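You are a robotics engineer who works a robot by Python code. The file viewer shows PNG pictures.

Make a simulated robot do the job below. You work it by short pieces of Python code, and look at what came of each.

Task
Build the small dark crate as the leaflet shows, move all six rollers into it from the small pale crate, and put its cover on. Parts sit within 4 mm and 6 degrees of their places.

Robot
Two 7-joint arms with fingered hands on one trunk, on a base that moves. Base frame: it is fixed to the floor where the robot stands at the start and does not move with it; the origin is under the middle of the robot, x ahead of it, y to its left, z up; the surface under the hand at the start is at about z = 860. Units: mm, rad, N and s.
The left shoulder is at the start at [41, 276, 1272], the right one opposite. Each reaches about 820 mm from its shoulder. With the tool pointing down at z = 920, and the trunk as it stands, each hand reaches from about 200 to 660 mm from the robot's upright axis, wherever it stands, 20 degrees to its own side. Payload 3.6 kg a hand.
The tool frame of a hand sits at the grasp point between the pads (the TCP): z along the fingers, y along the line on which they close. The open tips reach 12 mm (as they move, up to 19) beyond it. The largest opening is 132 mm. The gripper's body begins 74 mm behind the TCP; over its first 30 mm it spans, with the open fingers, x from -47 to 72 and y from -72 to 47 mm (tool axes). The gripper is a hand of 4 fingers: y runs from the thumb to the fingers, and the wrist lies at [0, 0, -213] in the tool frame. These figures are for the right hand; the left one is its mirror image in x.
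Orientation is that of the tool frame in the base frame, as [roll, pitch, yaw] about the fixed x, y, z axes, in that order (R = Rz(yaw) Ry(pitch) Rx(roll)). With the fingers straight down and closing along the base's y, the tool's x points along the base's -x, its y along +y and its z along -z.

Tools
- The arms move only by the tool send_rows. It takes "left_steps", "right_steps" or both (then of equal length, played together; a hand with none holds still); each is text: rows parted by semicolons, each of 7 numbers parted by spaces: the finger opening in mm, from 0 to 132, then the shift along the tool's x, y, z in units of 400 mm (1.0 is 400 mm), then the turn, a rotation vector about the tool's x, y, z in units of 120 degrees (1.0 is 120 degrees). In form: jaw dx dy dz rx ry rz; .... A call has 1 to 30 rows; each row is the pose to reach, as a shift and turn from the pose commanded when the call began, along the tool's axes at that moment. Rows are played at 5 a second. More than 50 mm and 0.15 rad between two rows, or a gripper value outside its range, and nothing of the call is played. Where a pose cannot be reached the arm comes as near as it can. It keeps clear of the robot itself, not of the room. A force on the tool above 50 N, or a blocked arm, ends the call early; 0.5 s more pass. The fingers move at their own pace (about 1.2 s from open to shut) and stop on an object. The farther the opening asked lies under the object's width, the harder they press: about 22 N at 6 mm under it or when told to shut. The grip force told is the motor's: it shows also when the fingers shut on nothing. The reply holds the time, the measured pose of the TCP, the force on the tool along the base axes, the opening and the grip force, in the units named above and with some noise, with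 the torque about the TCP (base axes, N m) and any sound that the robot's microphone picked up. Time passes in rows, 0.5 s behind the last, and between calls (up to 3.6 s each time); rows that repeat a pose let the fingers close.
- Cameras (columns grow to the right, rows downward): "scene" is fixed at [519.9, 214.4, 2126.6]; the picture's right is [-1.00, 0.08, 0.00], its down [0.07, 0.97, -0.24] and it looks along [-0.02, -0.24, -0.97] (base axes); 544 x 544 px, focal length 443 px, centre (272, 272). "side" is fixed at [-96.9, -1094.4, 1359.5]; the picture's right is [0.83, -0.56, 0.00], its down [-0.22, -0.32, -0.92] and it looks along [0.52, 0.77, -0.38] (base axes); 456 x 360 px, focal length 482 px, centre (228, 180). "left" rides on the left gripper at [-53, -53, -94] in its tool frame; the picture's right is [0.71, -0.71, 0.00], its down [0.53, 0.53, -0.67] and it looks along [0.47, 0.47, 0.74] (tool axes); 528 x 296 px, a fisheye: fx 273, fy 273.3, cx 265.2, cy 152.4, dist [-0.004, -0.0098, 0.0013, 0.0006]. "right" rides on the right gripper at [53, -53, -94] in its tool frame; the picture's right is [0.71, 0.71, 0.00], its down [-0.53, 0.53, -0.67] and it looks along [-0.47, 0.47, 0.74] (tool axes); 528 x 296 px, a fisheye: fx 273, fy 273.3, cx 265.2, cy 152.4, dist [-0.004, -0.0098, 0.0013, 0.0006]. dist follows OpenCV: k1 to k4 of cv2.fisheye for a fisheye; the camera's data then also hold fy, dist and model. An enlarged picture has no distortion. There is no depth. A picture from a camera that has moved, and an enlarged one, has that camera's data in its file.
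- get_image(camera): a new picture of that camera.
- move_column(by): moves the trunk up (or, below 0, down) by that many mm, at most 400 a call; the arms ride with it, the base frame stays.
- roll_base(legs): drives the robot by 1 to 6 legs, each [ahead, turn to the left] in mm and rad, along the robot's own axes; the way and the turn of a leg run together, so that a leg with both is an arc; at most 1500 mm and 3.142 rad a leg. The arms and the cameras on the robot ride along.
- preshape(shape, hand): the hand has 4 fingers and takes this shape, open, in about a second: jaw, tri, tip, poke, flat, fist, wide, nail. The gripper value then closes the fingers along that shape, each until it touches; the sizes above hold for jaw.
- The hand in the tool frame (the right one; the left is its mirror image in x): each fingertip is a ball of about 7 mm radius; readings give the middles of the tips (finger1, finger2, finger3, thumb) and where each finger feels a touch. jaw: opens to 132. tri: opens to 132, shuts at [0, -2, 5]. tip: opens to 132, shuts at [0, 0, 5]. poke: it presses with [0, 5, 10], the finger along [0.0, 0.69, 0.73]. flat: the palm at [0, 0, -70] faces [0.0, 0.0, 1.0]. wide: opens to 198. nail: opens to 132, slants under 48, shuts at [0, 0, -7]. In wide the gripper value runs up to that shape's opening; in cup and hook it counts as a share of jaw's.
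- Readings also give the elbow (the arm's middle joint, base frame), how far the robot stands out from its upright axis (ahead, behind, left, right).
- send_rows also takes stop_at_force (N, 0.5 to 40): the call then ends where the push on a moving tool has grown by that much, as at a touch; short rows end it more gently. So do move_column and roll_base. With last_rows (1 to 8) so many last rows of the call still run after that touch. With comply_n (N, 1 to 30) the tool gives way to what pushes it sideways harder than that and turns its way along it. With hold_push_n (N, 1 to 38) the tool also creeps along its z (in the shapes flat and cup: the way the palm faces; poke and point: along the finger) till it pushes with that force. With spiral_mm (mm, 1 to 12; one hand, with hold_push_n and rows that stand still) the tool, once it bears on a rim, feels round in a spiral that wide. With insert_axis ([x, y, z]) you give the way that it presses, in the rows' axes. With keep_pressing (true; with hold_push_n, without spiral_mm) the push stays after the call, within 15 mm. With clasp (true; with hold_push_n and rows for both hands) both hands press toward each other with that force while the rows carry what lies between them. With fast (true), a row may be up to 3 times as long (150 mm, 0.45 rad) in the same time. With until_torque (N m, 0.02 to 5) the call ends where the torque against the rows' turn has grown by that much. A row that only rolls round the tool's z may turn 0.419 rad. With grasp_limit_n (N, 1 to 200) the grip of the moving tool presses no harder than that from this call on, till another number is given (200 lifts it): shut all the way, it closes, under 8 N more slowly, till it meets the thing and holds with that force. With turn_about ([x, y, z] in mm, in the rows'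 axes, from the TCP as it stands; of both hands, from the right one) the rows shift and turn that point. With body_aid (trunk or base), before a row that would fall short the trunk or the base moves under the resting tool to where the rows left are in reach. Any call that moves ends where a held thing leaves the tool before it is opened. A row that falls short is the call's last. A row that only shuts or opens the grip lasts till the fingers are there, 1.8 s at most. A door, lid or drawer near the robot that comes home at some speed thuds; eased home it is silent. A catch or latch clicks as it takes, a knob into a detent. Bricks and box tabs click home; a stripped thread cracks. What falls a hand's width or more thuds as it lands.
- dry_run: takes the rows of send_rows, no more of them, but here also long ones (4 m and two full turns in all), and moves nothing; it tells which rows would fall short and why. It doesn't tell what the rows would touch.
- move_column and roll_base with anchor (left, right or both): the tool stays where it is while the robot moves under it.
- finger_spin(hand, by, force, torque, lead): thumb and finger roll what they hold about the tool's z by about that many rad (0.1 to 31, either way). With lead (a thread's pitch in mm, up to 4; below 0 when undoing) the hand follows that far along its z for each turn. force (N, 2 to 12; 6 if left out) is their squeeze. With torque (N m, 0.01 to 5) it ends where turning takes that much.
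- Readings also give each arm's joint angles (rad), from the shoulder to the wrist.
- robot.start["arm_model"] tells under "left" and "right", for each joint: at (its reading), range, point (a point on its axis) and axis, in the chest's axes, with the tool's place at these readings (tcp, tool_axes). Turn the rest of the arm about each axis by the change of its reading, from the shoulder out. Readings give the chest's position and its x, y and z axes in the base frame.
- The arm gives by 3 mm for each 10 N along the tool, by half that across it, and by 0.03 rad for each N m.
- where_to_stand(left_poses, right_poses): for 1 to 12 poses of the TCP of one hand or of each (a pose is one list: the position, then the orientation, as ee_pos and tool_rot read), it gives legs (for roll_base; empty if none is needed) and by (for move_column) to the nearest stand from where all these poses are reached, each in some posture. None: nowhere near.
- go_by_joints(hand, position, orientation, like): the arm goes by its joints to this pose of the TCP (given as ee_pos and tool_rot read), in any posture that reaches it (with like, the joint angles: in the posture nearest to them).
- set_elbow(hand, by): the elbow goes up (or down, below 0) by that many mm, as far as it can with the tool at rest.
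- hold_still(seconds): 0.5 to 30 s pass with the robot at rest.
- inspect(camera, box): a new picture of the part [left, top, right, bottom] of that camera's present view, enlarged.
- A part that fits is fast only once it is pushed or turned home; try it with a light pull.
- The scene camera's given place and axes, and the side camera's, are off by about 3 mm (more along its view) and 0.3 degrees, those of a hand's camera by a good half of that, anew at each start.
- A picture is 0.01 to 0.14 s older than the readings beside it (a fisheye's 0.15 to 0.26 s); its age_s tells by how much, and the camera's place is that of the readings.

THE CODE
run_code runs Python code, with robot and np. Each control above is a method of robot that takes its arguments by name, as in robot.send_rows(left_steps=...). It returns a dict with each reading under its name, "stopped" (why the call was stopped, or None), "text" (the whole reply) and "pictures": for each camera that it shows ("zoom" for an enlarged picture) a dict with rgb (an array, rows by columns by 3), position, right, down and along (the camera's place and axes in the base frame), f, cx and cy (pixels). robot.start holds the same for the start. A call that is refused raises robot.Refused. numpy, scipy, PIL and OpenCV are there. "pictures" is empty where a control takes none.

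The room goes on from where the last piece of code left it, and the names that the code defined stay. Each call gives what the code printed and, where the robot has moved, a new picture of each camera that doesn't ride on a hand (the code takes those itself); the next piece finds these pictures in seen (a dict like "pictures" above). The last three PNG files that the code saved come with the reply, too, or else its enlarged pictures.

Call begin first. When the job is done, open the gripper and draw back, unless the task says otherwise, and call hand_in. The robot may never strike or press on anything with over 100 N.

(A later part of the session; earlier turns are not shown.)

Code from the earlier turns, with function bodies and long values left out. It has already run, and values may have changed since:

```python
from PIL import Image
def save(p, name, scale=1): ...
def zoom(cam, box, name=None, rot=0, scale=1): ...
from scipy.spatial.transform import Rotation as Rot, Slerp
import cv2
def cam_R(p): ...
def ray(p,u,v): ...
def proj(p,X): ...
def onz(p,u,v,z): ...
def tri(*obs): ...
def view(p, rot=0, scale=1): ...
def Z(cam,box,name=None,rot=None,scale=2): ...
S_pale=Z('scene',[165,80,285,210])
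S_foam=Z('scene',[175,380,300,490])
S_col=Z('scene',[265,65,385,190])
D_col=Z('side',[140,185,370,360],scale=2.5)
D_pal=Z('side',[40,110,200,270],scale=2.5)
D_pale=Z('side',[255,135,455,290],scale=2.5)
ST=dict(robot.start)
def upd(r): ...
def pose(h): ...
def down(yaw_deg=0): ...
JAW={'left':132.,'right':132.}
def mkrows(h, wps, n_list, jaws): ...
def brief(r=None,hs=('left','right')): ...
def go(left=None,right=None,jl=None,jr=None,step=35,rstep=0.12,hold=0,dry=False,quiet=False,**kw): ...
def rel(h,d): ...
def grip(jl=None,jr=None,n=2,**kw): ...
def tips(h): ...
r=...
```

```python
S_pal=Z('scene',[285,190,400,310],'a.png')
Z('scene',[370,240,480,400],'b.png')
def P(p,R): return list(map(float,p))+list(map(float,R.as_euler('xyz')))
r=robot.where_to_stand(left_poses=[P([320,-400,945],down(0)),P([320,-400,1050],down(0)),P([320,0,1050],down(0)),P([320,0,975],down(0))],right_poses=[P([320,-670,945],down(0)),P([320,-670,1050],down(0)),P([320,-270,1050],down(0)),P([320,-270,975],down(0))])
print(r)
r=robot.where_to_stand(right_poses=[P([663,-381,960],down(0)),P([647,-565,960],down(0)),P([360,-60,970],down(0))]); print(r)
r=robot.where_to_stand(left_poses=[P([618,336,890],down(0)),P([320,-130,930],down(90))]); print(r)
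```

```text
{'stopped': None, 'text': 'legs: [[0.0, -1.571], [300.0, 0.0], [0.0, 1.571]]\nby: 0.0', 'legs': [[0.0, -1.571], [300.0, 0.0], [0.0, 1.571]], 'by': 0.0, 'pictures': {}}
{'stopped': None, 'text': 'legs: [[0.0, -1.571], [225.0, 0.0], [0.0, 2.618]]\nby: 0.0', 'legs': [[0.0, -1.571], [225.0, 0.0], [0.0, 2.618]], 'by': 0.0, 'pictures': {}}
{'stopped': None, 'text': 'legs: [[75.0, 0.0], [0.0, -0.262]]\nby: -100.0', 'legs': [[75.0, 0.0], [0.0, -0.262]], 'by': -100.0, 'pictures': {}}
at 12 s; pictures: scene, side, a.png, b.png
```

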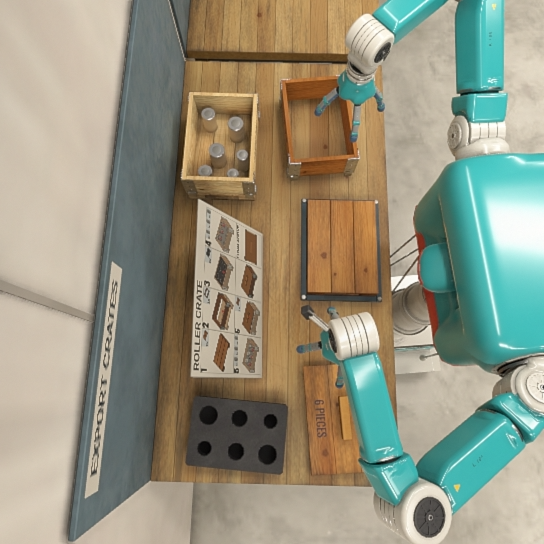

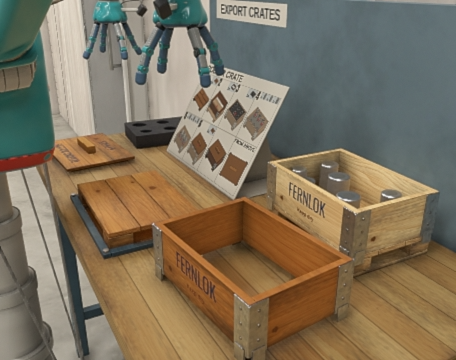

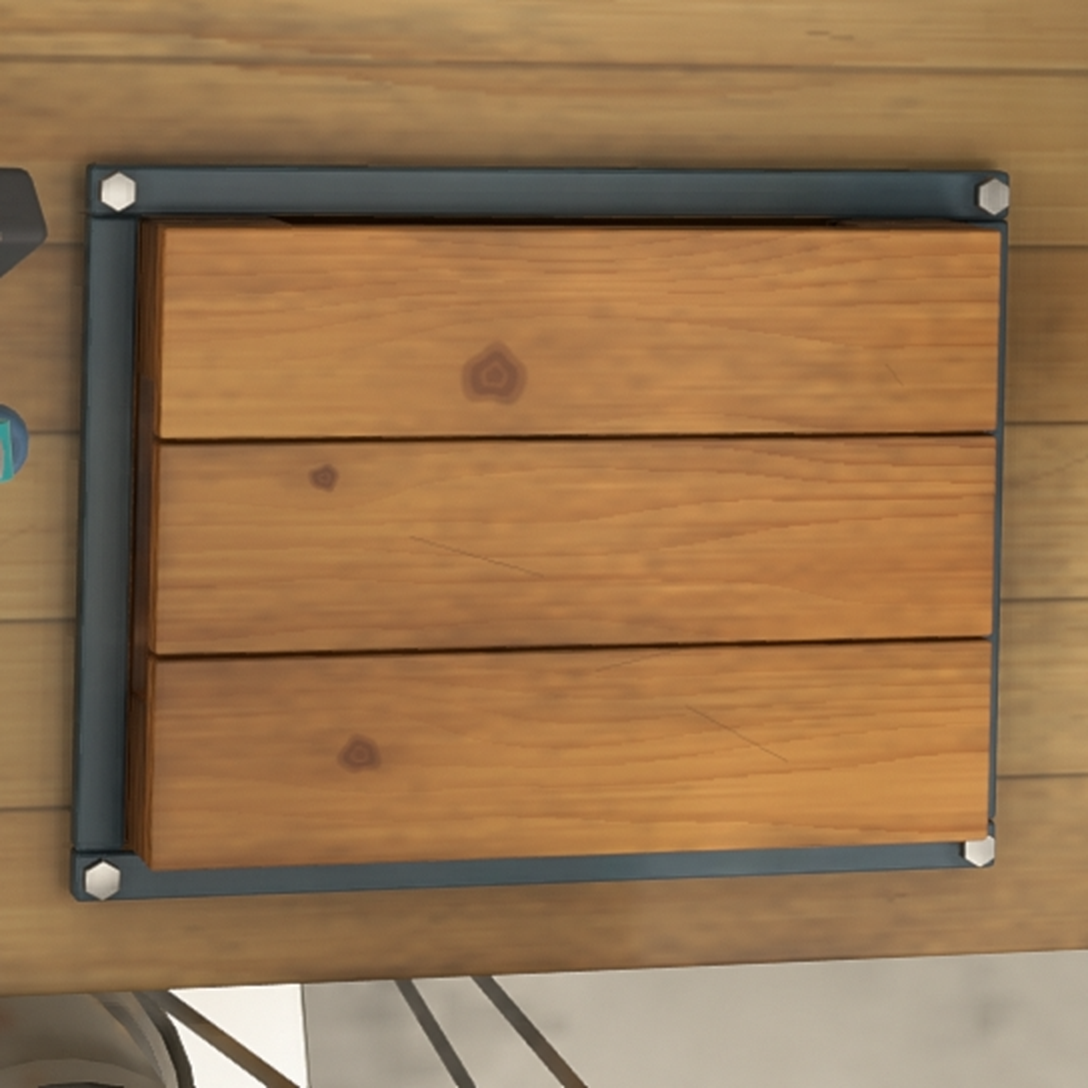

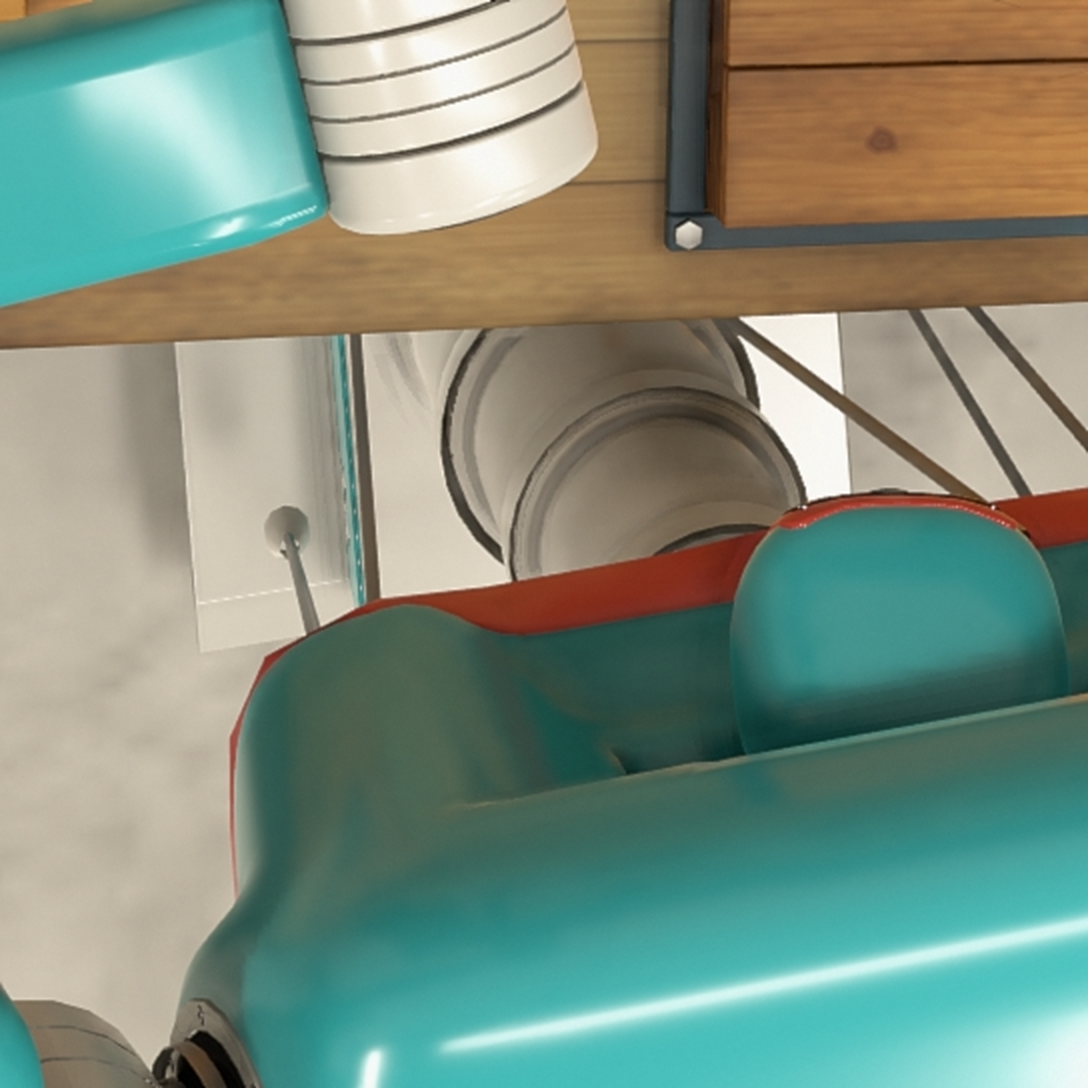

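```python
print('pal far-left',tri((S_pal,163,226),(D_pal,768,341)))
print('pal near-left',tri((S_pal,152,869),(D_pal,330,417)))
print('pal near-right',tri((S_pal,986,838),(D_pal,505,697)))
print('bolt NL',tri((S_pal,101,880),(D_pal,308,472)))
print('bolt NR',tri((S_pal,979,850),(D_pal,490,788)))
for uv in [(163,226),(1000,232),(986,838),(152,869)]: print(onz(S_pal,*uv,902))
sc=robot.get_image(camera='scene')['pictures']['scene']
for uv in [(400,486),(396,300),(389,62),(152,481),(185,60)]: print('table',onz(sc,*uv,858))
Z('side',[0,100,200,360],'a.png',scale=2.5)
r=robot.get_image(camera='right'); save(r['pictures']['right'],'b.png',2)
r=robot.get_image(camera='left'); save(r['pictures']['left'],'c.png',2)
print({k:v for k,v in r['pictures']['left'].items() if k!='rgb'})
```

```text
pal far-left (array([399.39, -26.79, 902.35]), array([2.21, 2.21]))
pal near-left (array([201.56,  -8.15, 904.61]), array([1.88, 1.88]))
pal near-right (array([ 173.63, -284.4 ,  904.01]), array([2.51, 2.51]))
bolt NL (array([192.69,   3.41, 876.69]), array([2.26, 2.26]))
bolt NR (array([ 162.09, -293.06,  875.99]), array([2.51, 2.51]))
[401.36 -27.79 902.  ]
[ 372.74 -305.99  902.  ]
[ 175.47 -286.03  902.  ]
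[202.72  -9.18 902.  ]
table [203.91 500.01 858.  ]
table [142.85   6.54 858.  ]
table [  49.62 -798.18  858.  ]
table [854.26 438.34 858.  ]
table [ 730.9  -857.92  858.  ]
{'position': array([ 432.3,   97.2, 1277.3]), 'right': array([-0.71, -0.71,  0.  ]), 'down': array([-0.52,  0.53,  0.67]), 'along': array([-0.47,  0.47, -0.74]), 'f': 273.0, 'cx': 265.2, 'cy': 152.4, 'fy': 273.3, 'dist': array([-0.  , -0.01,  0.  ,  0.  ]), 'model': 'fisheye', 'age_s': 0.238}
at 12 s; pictures: a.png, b.png, c.png
```

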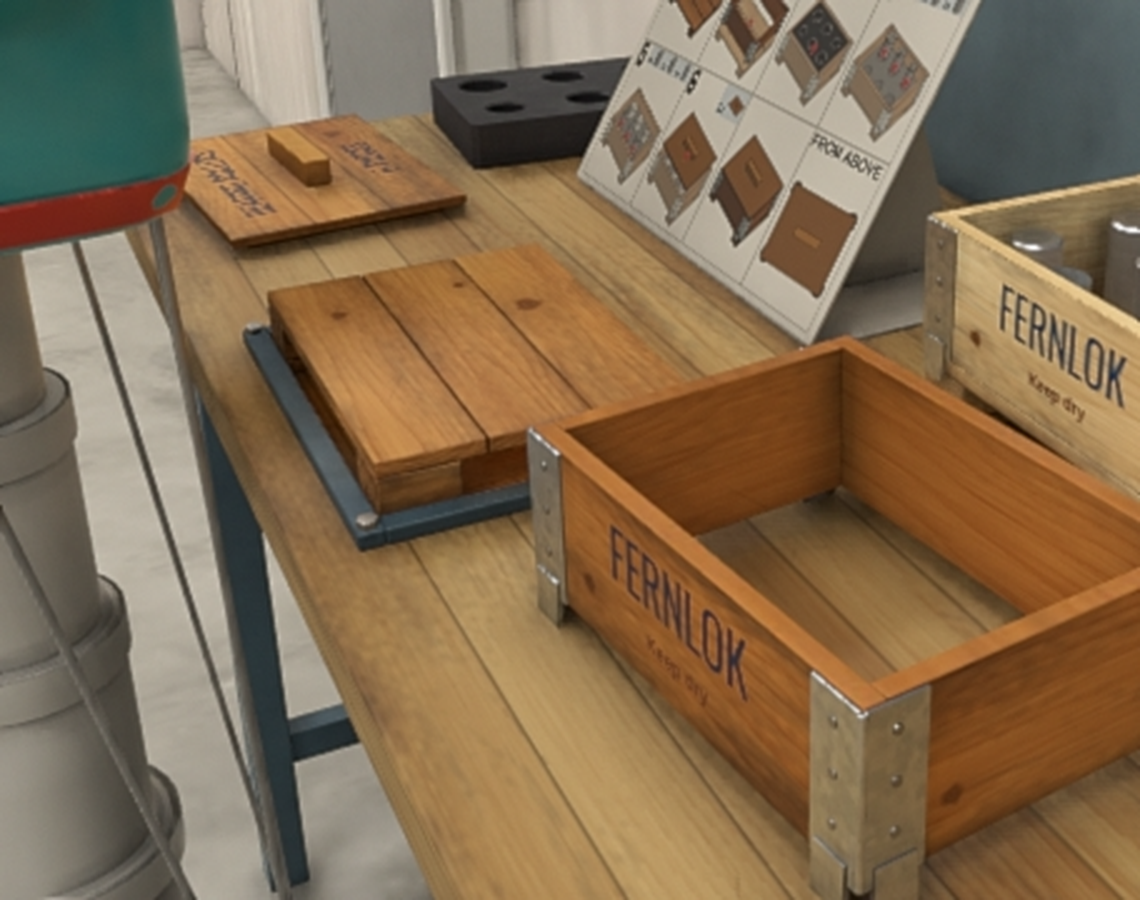

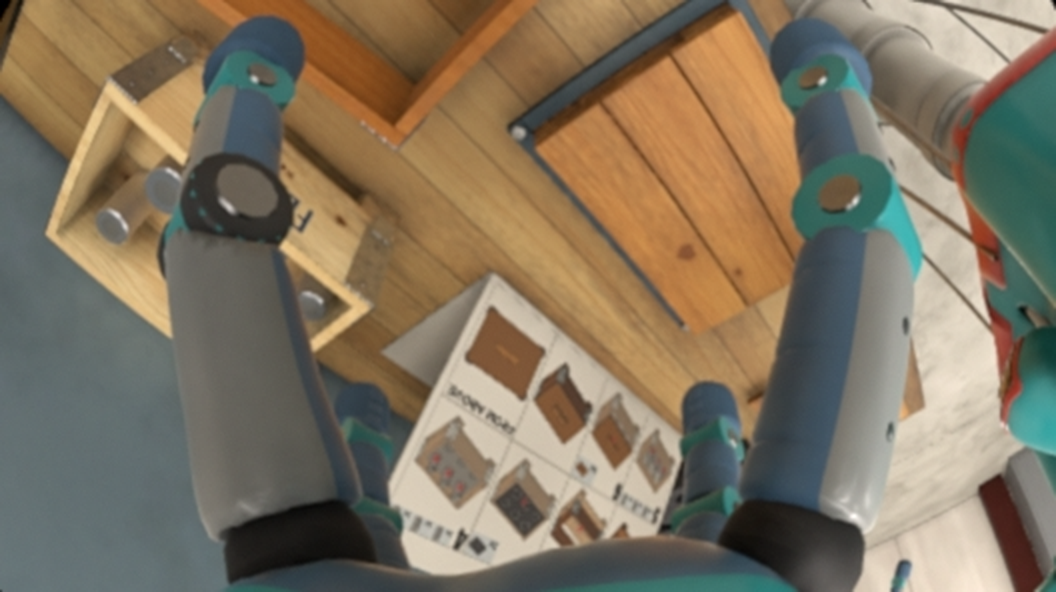

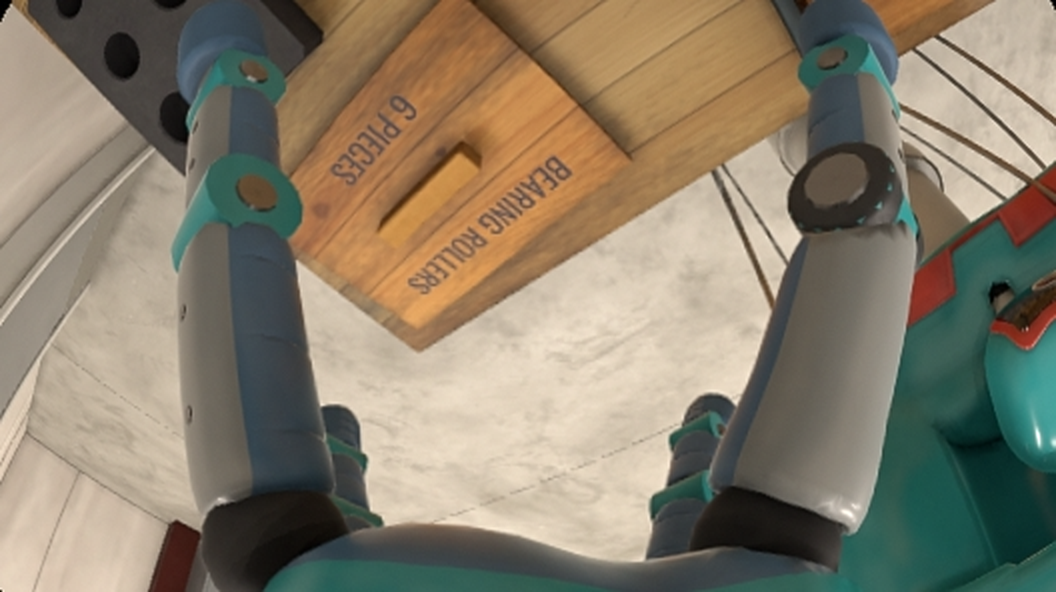

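```python
D_ped=Z('side',[0,100,200,360],scale=2.5); S_ped=Z('scene',[370,240,480,400])
def plane(p,a,b):
    o,d1=ray(p,*a); _,d2=ray(p,*b); n=np.cross(d1,d2); n/=np.linalg.norm(n); return n,n@o
def lineatz(pl1,pl2,z):
    A=np.array([pl1[0],pl2[0],[0,0,1]]); return np.linalg.solve(A,[pl1[1],pl2[1],z])
side={'A':((155,222),(250,760)),'B':((78,243),(285,895)),'C':((0,510),(190,895))}
scn={'R1':((735,320),(980,497)),'R2':((912,310),(1025,493)),'R3':((972,307),(1088,450)),'R4':((357,335),(375,600)),'R5':((343,335),(360,600)),'R6':((290,535),(310,630))}
for a in side:
    for b in scn:
        p1=plane(D_ped,*side[a]); p2=plane(S_ped,*scn[b])
        print(a,b,lineatz(p1,p2,1000),lineatz(p1,p2,840),lineatz(p1,p2,300))
r=robot.inspect(camera='right',box=[380,0,528,200]); save(r['pictures']['zoom'],'a.png',2)
r=robot.inspect(camera='left',box=[330,0,528,200]); save(r['pictures']['zoom'],'b.png',2)
Z('scene',[380,0,544,544],'c.png')
```

```text
A R1 [ 118.71  -73.37 1000.  ] [128.31 -40.59 840.  ] [160.71  70.02 300.  ]
A R2 [ 113.48  -98.91 1000.  ] [ 113.3  -113.87  840.  ] [ 112.7  -164.36  300.  ]
A R3 [ 105.2  -139.33 1000.  ] [ 106.16 -148.73  840.  ] [ 109.4  -180.48  300.  ]
A R4 [ 164.47  150.01 1000.  ] [165.38 140.39 840.  ] [168.47 107.94 300.  ]
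A R5 [ 165.54  155.24 1000.  ] [166.56 146.17 840.  ] [170.04 115.56 300.  ]
A R6 [ 171.36  183.65 1000.  ] [174.71 185.92 840.  ] [186.01 193.56 300.  ]
B R1 [  64.16 -133.71 1000.  ] [ 89.23 -83.82 840.  ] [173.87  84.57 300.  ]
B R2 [  65.41 -123.59 1000.  ] [  83.65 -129.09  840.  ] [ 145.21 -147.67  300.  ]
B R3 [  59.63 -170.42 1000.  ] [  78.93 -167.31  840.  ] [ 144.08 -156.82  300.  ]
B R4 [  99.24  150.61 1000.  ] [116.96 140.84 840.  ] [176.74 107.86 300.  ]
B R5 [  99.92  156.09 1000.  ] [117.69 146.8  840.  ] [177.68 115.46 300.  ]
B R6 [ 102.25  174.98 1000.  ] [121.7  179.26 840.  ] [187.33 193.73 300.  ]
C R1 [ -32.2 -240.3 1000. ] [  -0.21 -182.76  840.  ] [107.77  11.46 300.  ]
C R2 [ -32.86 -174.03 1000.  ] [  -0.32 -172.19  840.  ] [ 109.53 -165.98  300.  ]
C R3 [ -32.28 -233.11 1000.  ] [   0.17 -221.04  840.  ] [ 109.67 -180.29  300.  ]
C R4 [ -36.1   151.86 1000.  ] [ -3.43 141.95 840.  ] [106.81 108.5  300.  ]
C R5 [ -36.16  157.85 1000.  ] [ -3.5  148.37 840.  ] [106.73 116.38 300.  ]
C R6 [ -36.15  157.61 1000.  ] [ -3.65 163.54 840.  ] [106.06 183.53 300.  ]
at 12 s; pictures: a.png, b.png, c.png
```

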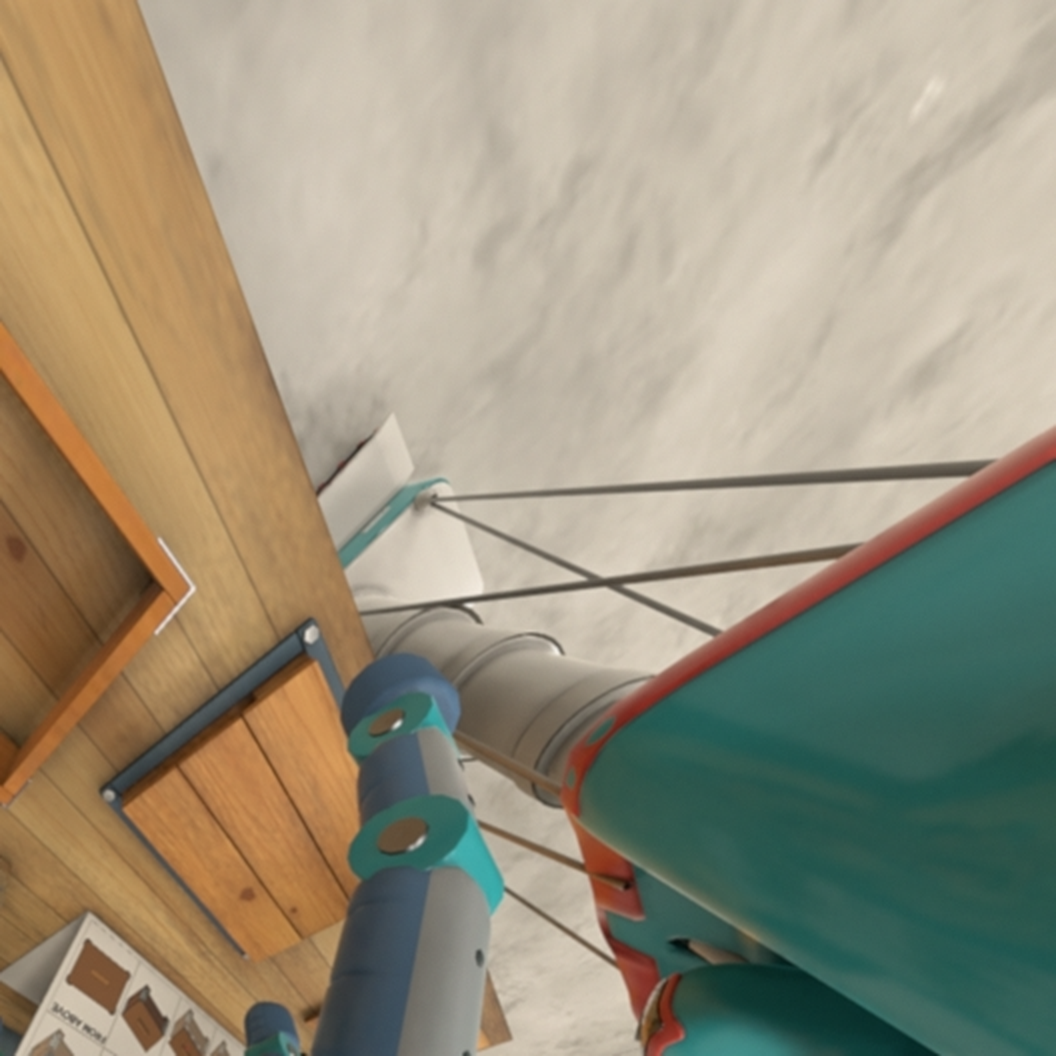

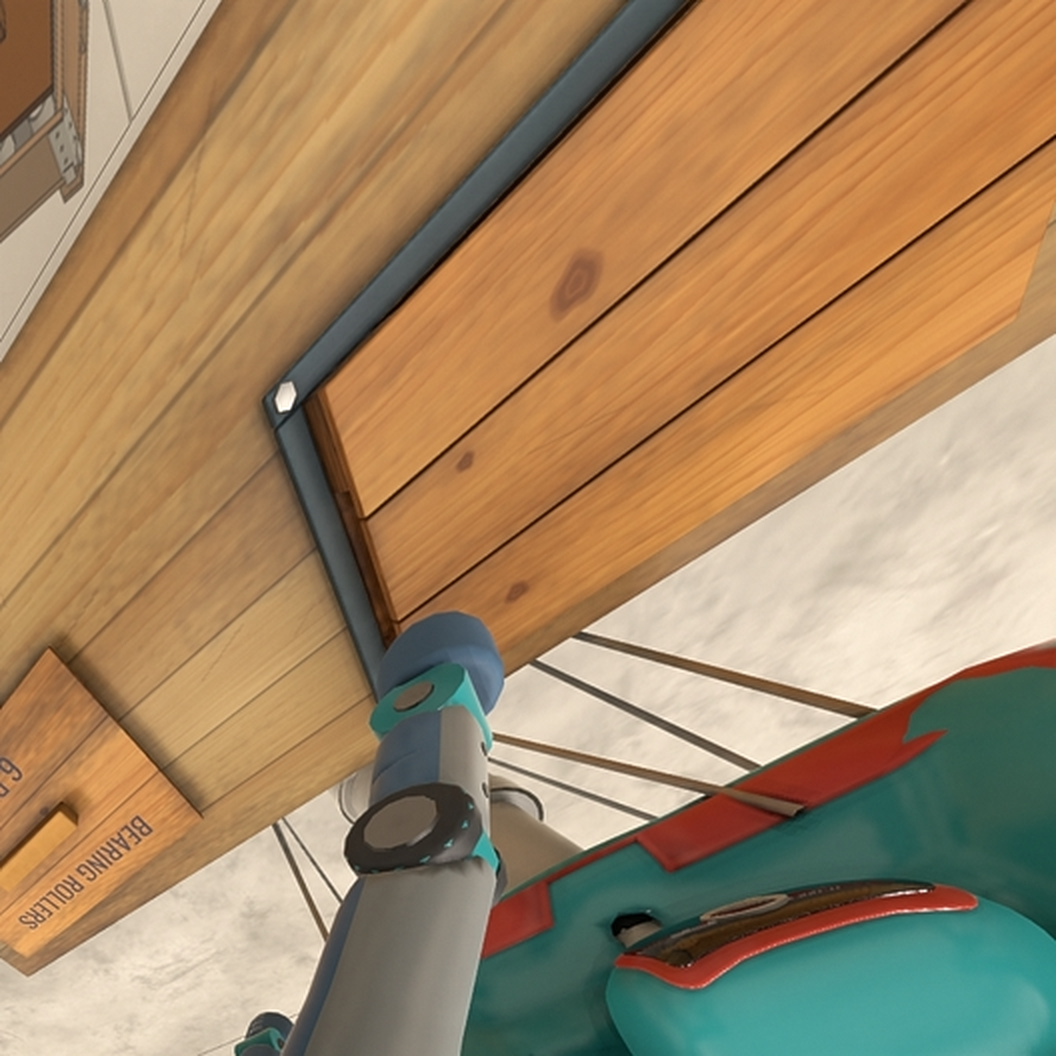

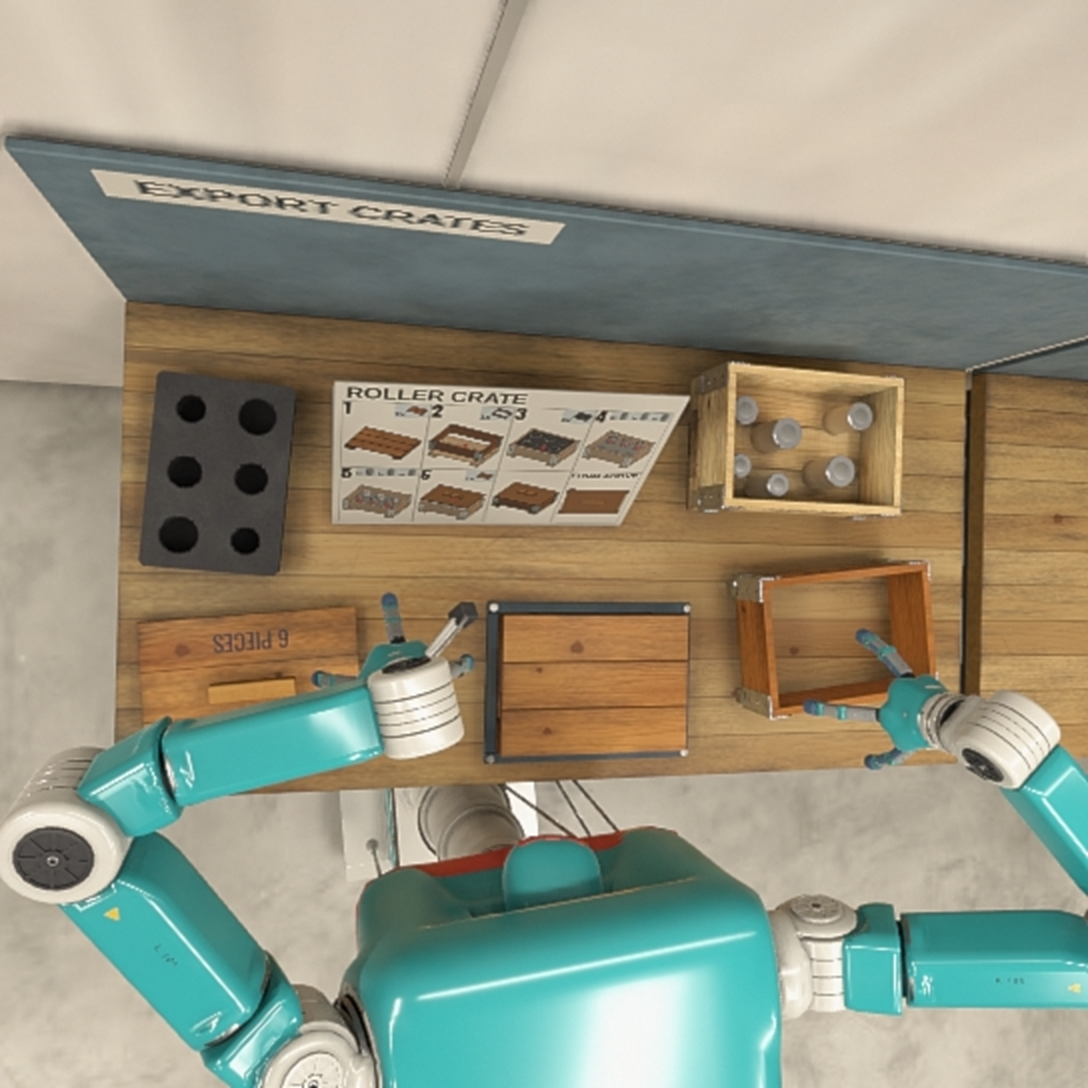

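```python
def raw(h,d,w=(0,0,0),n=1,**kw):
    rows=['%.1f %.5f %.5f %.5f %.5f %.5f %.5f'%(JAW[h],*(np.array(d)/400*(i+1)/n),*(np.array(w)/np.radians(120)*(i+1)/n)) for i in range(n)]
    return upd(robot.send_rows(**{h+'_steps':'; '.join(rows)},**kw))
acc=np.zeros(3)
for d in [(0,0,0),(5,0,0),(5,0,0),(0,5,0),(0,0,-5),(-5,0,0),(-5,0,0),(0,-5,0),(0,0,5),(0,0,0),(1,0,0),(1,0,0),(-1,0,0),(-1,0,0),(0,0,0)]:
    r=raw('left',d); acc+=np.array(d)*[-1,1,-1]
    print(d,np.array(r['left_ee_pos'])-acc,r['left_tool_rot'],r['right_ee_pos'],r['robot x, y, heading'],r['chest position'],r['time'])
for i in range(3):
    r=upd(robot.hold_still(seconds=1)); print(r['left_ee_pos'],r['left_tool_rot'],r['right_ee_pos'],r['left_joint angles'])
```

```text
(0, 0, 0) [ 378.1  151.3 1183.7] [-3.141, 0.0, 3.141] [289.1, -387.7, 1218.3] [-1.3, 2.3, -0.0] [2.3, -1.2, 1247.6] 12.4
(5, 0, 0) [ 378.4  150.7 1182.6] [-3.141, 0.0, 3.141] [289.1, -387.6, 1218.3] [-1.3, 2.3, -0.0] [2.3, -1.2, 1247.6] 13.1
(5, 0, 0) [ 378.9  150.7 1183. ] [-3.141, 0.0, 3.141] [289.2, -387.7, 1218.3] [-1.3, 2.3, -0.0] [2.4, -1.2, 1247.6] 13.8
(0, 5, 0) [ 377.7  150.3 1183.8] [-3.141, 0.0, 3.141] [289.0, -387.4, 1218.4] [-1.3, 2.3, -0.0] [2.2, -0.9, 1247.6] 14.4
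(0, 0, -5) [ 379.   149.8 1183.3] [-3.141, 0.0, 3.141] [289.1, -387.9, 1218.3] [-1.3, 2.3, -0.0] [2.3, -1.4, 1247.6] 15.0
(-5, 0, 0) [ 378.9  151.6 1180.8] [-3.141, 0.0, -3.14] [289.2, -387.6, 1218.3] [-1.3, 2.3, -0.0] [2.4, -1.2, 1247.6] 15.6
(-5, 0, 0) [ 377.6  150.4 1181.5] [-3.141, 0.0, 3.141] [289.2, -387.7, 1218.3] [-1.3, 2.3, -0.0] [2.4, -1.3, 1247.6] 16.2
(0, -5, 0) [ 379.6  149.2 1182.2] [-3.141, 0.0, 3.141] [289.2, -387.9, 1218.2] [-1.3, 2.3, -0.0] [2.4, -1.4, 1247.6] 16.8
(0, 0, 5) [ 379.7  150.8 1182. ] [-3.141, 0.0, 3.141] [289.2, -387.6, 1218.3] [-1.3, 2.3, -0.0] [2.4, -1.1, 1247.6] 17.4
(0, 0, 0) [ 379.6  150.6 1182. ] [-3.141, 0.0, 3.141] [289.1, -387.7, 1218.3] [-1.3, 2.3, -0.0] [2.3, -1.2, 1247.6] 17.7
(1, 0, 0) [ 378.9  151.8 1181.9] [-3.141, 0.0, 3.141] [289.1, -387.6, 1218.3] [-1.3, 2.3, -0.0] [2.3, -1.2, 1247.6] 18.4
(1, 0, 0) [ 379.9  151.6 1182. ] [-3.141, 0.0, 3.141] [289.1, -387.7, 1218.3] [-1.3, 2.3, -0.0] [2.3, -1.2, 1247.6] 18.6
(-1, 0, 0) [ 378.9  151.6 1182.1] [-3.141, 0.0, 3.141] [289.1, -387.7, 1218.3] [-1.3, 2.3, -0.0] [2.3, -1.2, 1247.6] 18.9
(-1, 0, 0) [ 379.4  150.4 1182.1] [-3.141, 0.0, 3.141] [289.1, -387.7, 1218.3] [-1.3, 2.3, -0.0] [2.3, -1.2, 1247.6] 19.4
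(0, 0, 0) [ 379.4  150.3 1182.1] [-3.141, 0.0, 3.141] [289.1, -387.7, 1218.3] [-1.3, 2.3, -0.0] [2.3, -1.2, 1247.6] 19.7
[379.4, 150.3, 1182.1] [-3.141, 0.0, 3.141] [289.1, -387.7, 1218.3] [1.618, 0.935, -1.075, 1.969, -1.269, 1.737, -0.152]
[379.4, 150.4, 1182.1] [-3.141, 0.0, 3.141] [289.1, -387.7, 1218.3] [1.618, 0.935, -1.075, 1.969, -1.269, 1.737, -0.152]
[379.4, 150.3, 1182.1] [-3.141, 0.0, 3.141] [289.1, -387.7, 1218.3] [1.618, 0.935, -1.075, 1.969, -1.269, 1.737, -0.152]
at 23 s; pictures: scene, side
```

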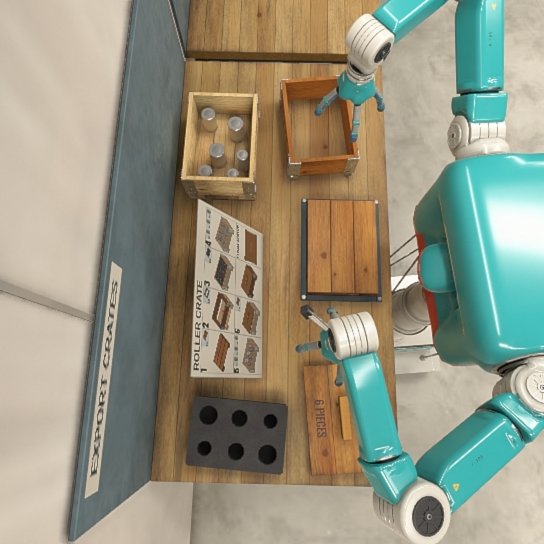

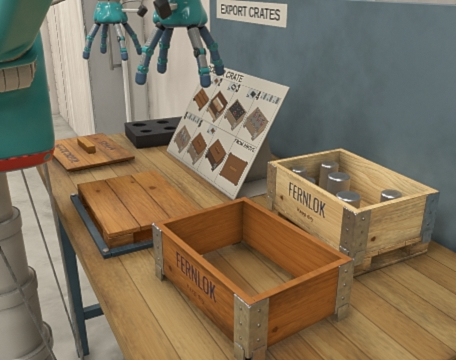

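```python
EST={}
def meas(h): return np.array(ST[h+'_ee_pos'],float), Rot.from_euler('xyz',ST[h+'_tool_rot'])
def resync(*hs):
    for h in hs or ('left','right'): EST[h]=meas(h)
def pose(h): return EST[h][0].copy(),EST[h][1]
resync()
def blend(h,pred,r,k=0.3):
    pm,Rm=meas(h)
    if r.get('stopped') or np.linalg.norm(pm-pred[0])>5 or (pred[1].inv()*Rm).magnitude()>0.04:
        if not r.get('stopped'): print('  (off target by',pm-pred[0],(pred[1].inv()*Rm).as_rotvec()*1000,'mrad)')
        EST[h]=(pm,Rm)
    else:
        EST[h]=(pred[0]+k*(pm-pred[0]), pred[1]*Rot.from_rotvec(k*(pred[1].inv()*Rm).as_rotvec()))
def brief(r=None,hs=('left','right')):
    for h in hs:
        p,R=meas(h); zt=R.apply([0,0,1]); yt=R.apply([0,1,0])
        print(h,'est',EST[h][0],'meas',p,'yaw %.1f'%np.degrees(np.arctan2(-yt[0],yt[1])),'z',np.round(zt[:2]*1000).astype(int),'F',ST[h+'_force'],'T',ST[h+'_wrist_torque'],'w',ST[h+'_width'],'g',ST[h+'_grasp_force'])
    if r is not None:
        if r.get('stopped'): print('STOPPED:',r['stopped'])
        extra=[l for l in r['text'].split('\n') if not l.startswith(('left_ee','left_tool','left_force','left_wrist','left_width','left_grasp','left_shape','left_fingertips','left_joint','left_elbow','right_ee','right_tool','right_force','right_wrist','right_width','right_grasp','right_shape','right_fingertips','right_joint','right_elbow','time','trunk travel','robot x','stands out','chest','left joints allow','right joints allow'))]
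        if extra: print('  >>',' | '.join(extra))
def go(left=None,right=None,jl=None,jr=None,step=35,rstep=0.12,hold=0,dry=False,quiet=False,k=0.3,**kw):
    T={}
    for h,t in(('left',left),('right',right)):
        if t is None: continue
        if not isinstance(t,list): t=[t]
        out=[]; pa,Ra=pose(h)
        for p,R in t:
            p=pa if p is None else np.array(p,float); R=Ra if R is None else R
            out.append((p,R)); pa,Ra=p,R
        T[h]=out
    m=len(next(iter(T.values()))); ns=[1]*m
    for h,t in T.items():
        pa,Ra=pose(h)
        for i,(p,R) in enumerate(t):
            ns[i]=max(ns[i],int(np.ceil(np.linalg.norm(p-pa)/step)),int(np.ceil((Ra.inv()*R).magnitude()/rstep))); pa,Ra=p,R
    args={}
    for h,j in(('left',jl),('right',jr)):
        if h in T:
            jj=JAW[h] if j is None else j
            rows=mkrows(h,T[h],ns,[jj]*m); rows+= [rows[-1]]*hold
            assert len(rows)<=30, len(rows)
            if not dry: JAW[h]=jj
            args[h+'_steps']='; '.join(rows)
    if dry:
        r=robot.dry_run(**args); print(r['text']); return r
    r=upd(robot.send_rows(**args,**kw))
    for h in T: blend(h,T[h][-1],r,k)
    if not quiet: brief(r,tuple(T))
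    elif r.get('stopped'): print('STOPPED',r['stopped'])
    return r
def drive(legs,**kw):
    r=upd(robot.roll_base(legs=legs,**kw)); resync(); brief(r); print('base',r['robot x, y, heading'],'chest',r['chest position'],r['chest axes'][0],r['stands out']); return r
go(left=([340,220,1200],down(0)),right=([340,-220,1200],down(0)))
drive([[-130,0]])
```

```text
left est [ 340.06  219.61 1199.91] meas [ 340.2  218.7 1199.7] yaw -0.0 z [ 0 -1] F [0.5, -0.7, -0.3] T [0.0, 0.03, 0.0] w 131.3 g 0.0
right est [ 339.64 -220.09 1200.93] meas [ 338.8 -220.3 1203.1] yaw -0.5 z [6 3] F [-0.3, 0.5, -0.6] T [0.04, 0.02, 0.01] w 131.7 g 0.0
left est [ 211.7  217.5 1198.7] meas [ 211.7  217.5 1198.7] yaw -0.2 z [-1  2] F [-1.0, -0.1, 0.0] T [0.0, 0.03, 0.02] w 131.3 g 0.1
right est [ 208.7 -222.2 1202.6] meas [ 208.7 -222.2 1202.6] yaw -0.6 z [4 4] F [0.0, -0.4, -0.8] T [0.02, 0.02, -0.05] w 131.7 g 0.1
base [-130.5, -0.5, -0.006] chest [-127.2, -0.2, 1247.8] [1.0, -0.0044, -0.0082] [422.0, 252.0, 555.0, 524.0]
at 27 s; pictures: scene, side
```

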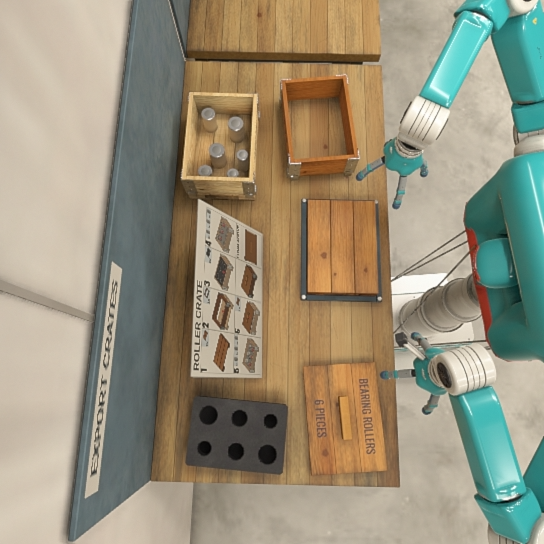

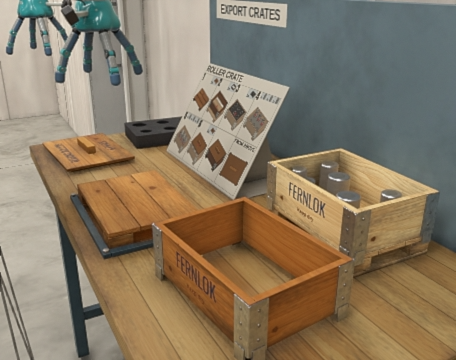

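```python
REF={}
for n,b in dict(pale=[165,80,285,210],foam=[175,380,300,490],col=[265,65,385,190],pal=[285,190,400,310],cov=[285,355,410,485],leaf1=[180,195,280,295],leaf2=[180,285,280,385]).items():
    REF['S_'+n]=Z('scene',b)
for n,b in dict(col=[140,185,370,360],pal=[60,160,200,270],pale=[255,135,455,290],cov=[40,105,190,190],leaf=[160,60,300,205]).items():
    REF['D_'+n]=Z('side',b,scale=2.5)
REF['S_all']=robot.get_image(camera='scene')['pictures']['scene']
save(REF['S_cov'],'a.png'); save(REF['D_cov'],'b.png'); save(REF['S_col'],'c.png')
TH=np.radians(-6.7)
def uv2xy(u,v): return np.array([u*np.cos(TH)-v*np.sin(TH),u*np.sin(TH)+v*np.cos(TH)])
def xy2uv(x,y): return np.array([x*np.cos(TH)+y*np.sin(TH),-x*np.sin(TH)+y*np.cos(TH)])
def base(): 
    x,y,h=ST['robot x, y, heading']; return x,y,h
x,y,h=base(); u,v=xy2uv(x,y); print(u,v)
drive([[0,float(TH-np.pi/2-h)],[float(v+300),0],[0,np.pi/2]])
print(xy2uv(*base()[:2]))
```

```text
-129.55043439622276 -15.72211651623222
left est [ 197.1 -110.  1198.6] meas [ 197.1 -110.  1198.6] yaw -5.4 z [-2  1] F [-0.9, -0.4, -0.1] T [0.0, 0.01, 0.02] w 131.3 g 0.0
right est [ 154.5 -548.8 1202.4] meas [ 154.5 -548.8 1202.4] yaw -5.6 z [6 2] F [-0.3, 0.6, -0.2] T [-0.02, 0.01, -0.04] w 131.7 g 0.1
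base [-160.5, -298.8, -0.095] chest [-160.4, -297.5, 1247.3] [0.9957, -0.0929, -0.0067] [421.0, 261.0, 554.0, 524.0]
[-124.54 -315.49]
at 38 s; pictures: scene, side, a.png, b.png, c.png
```

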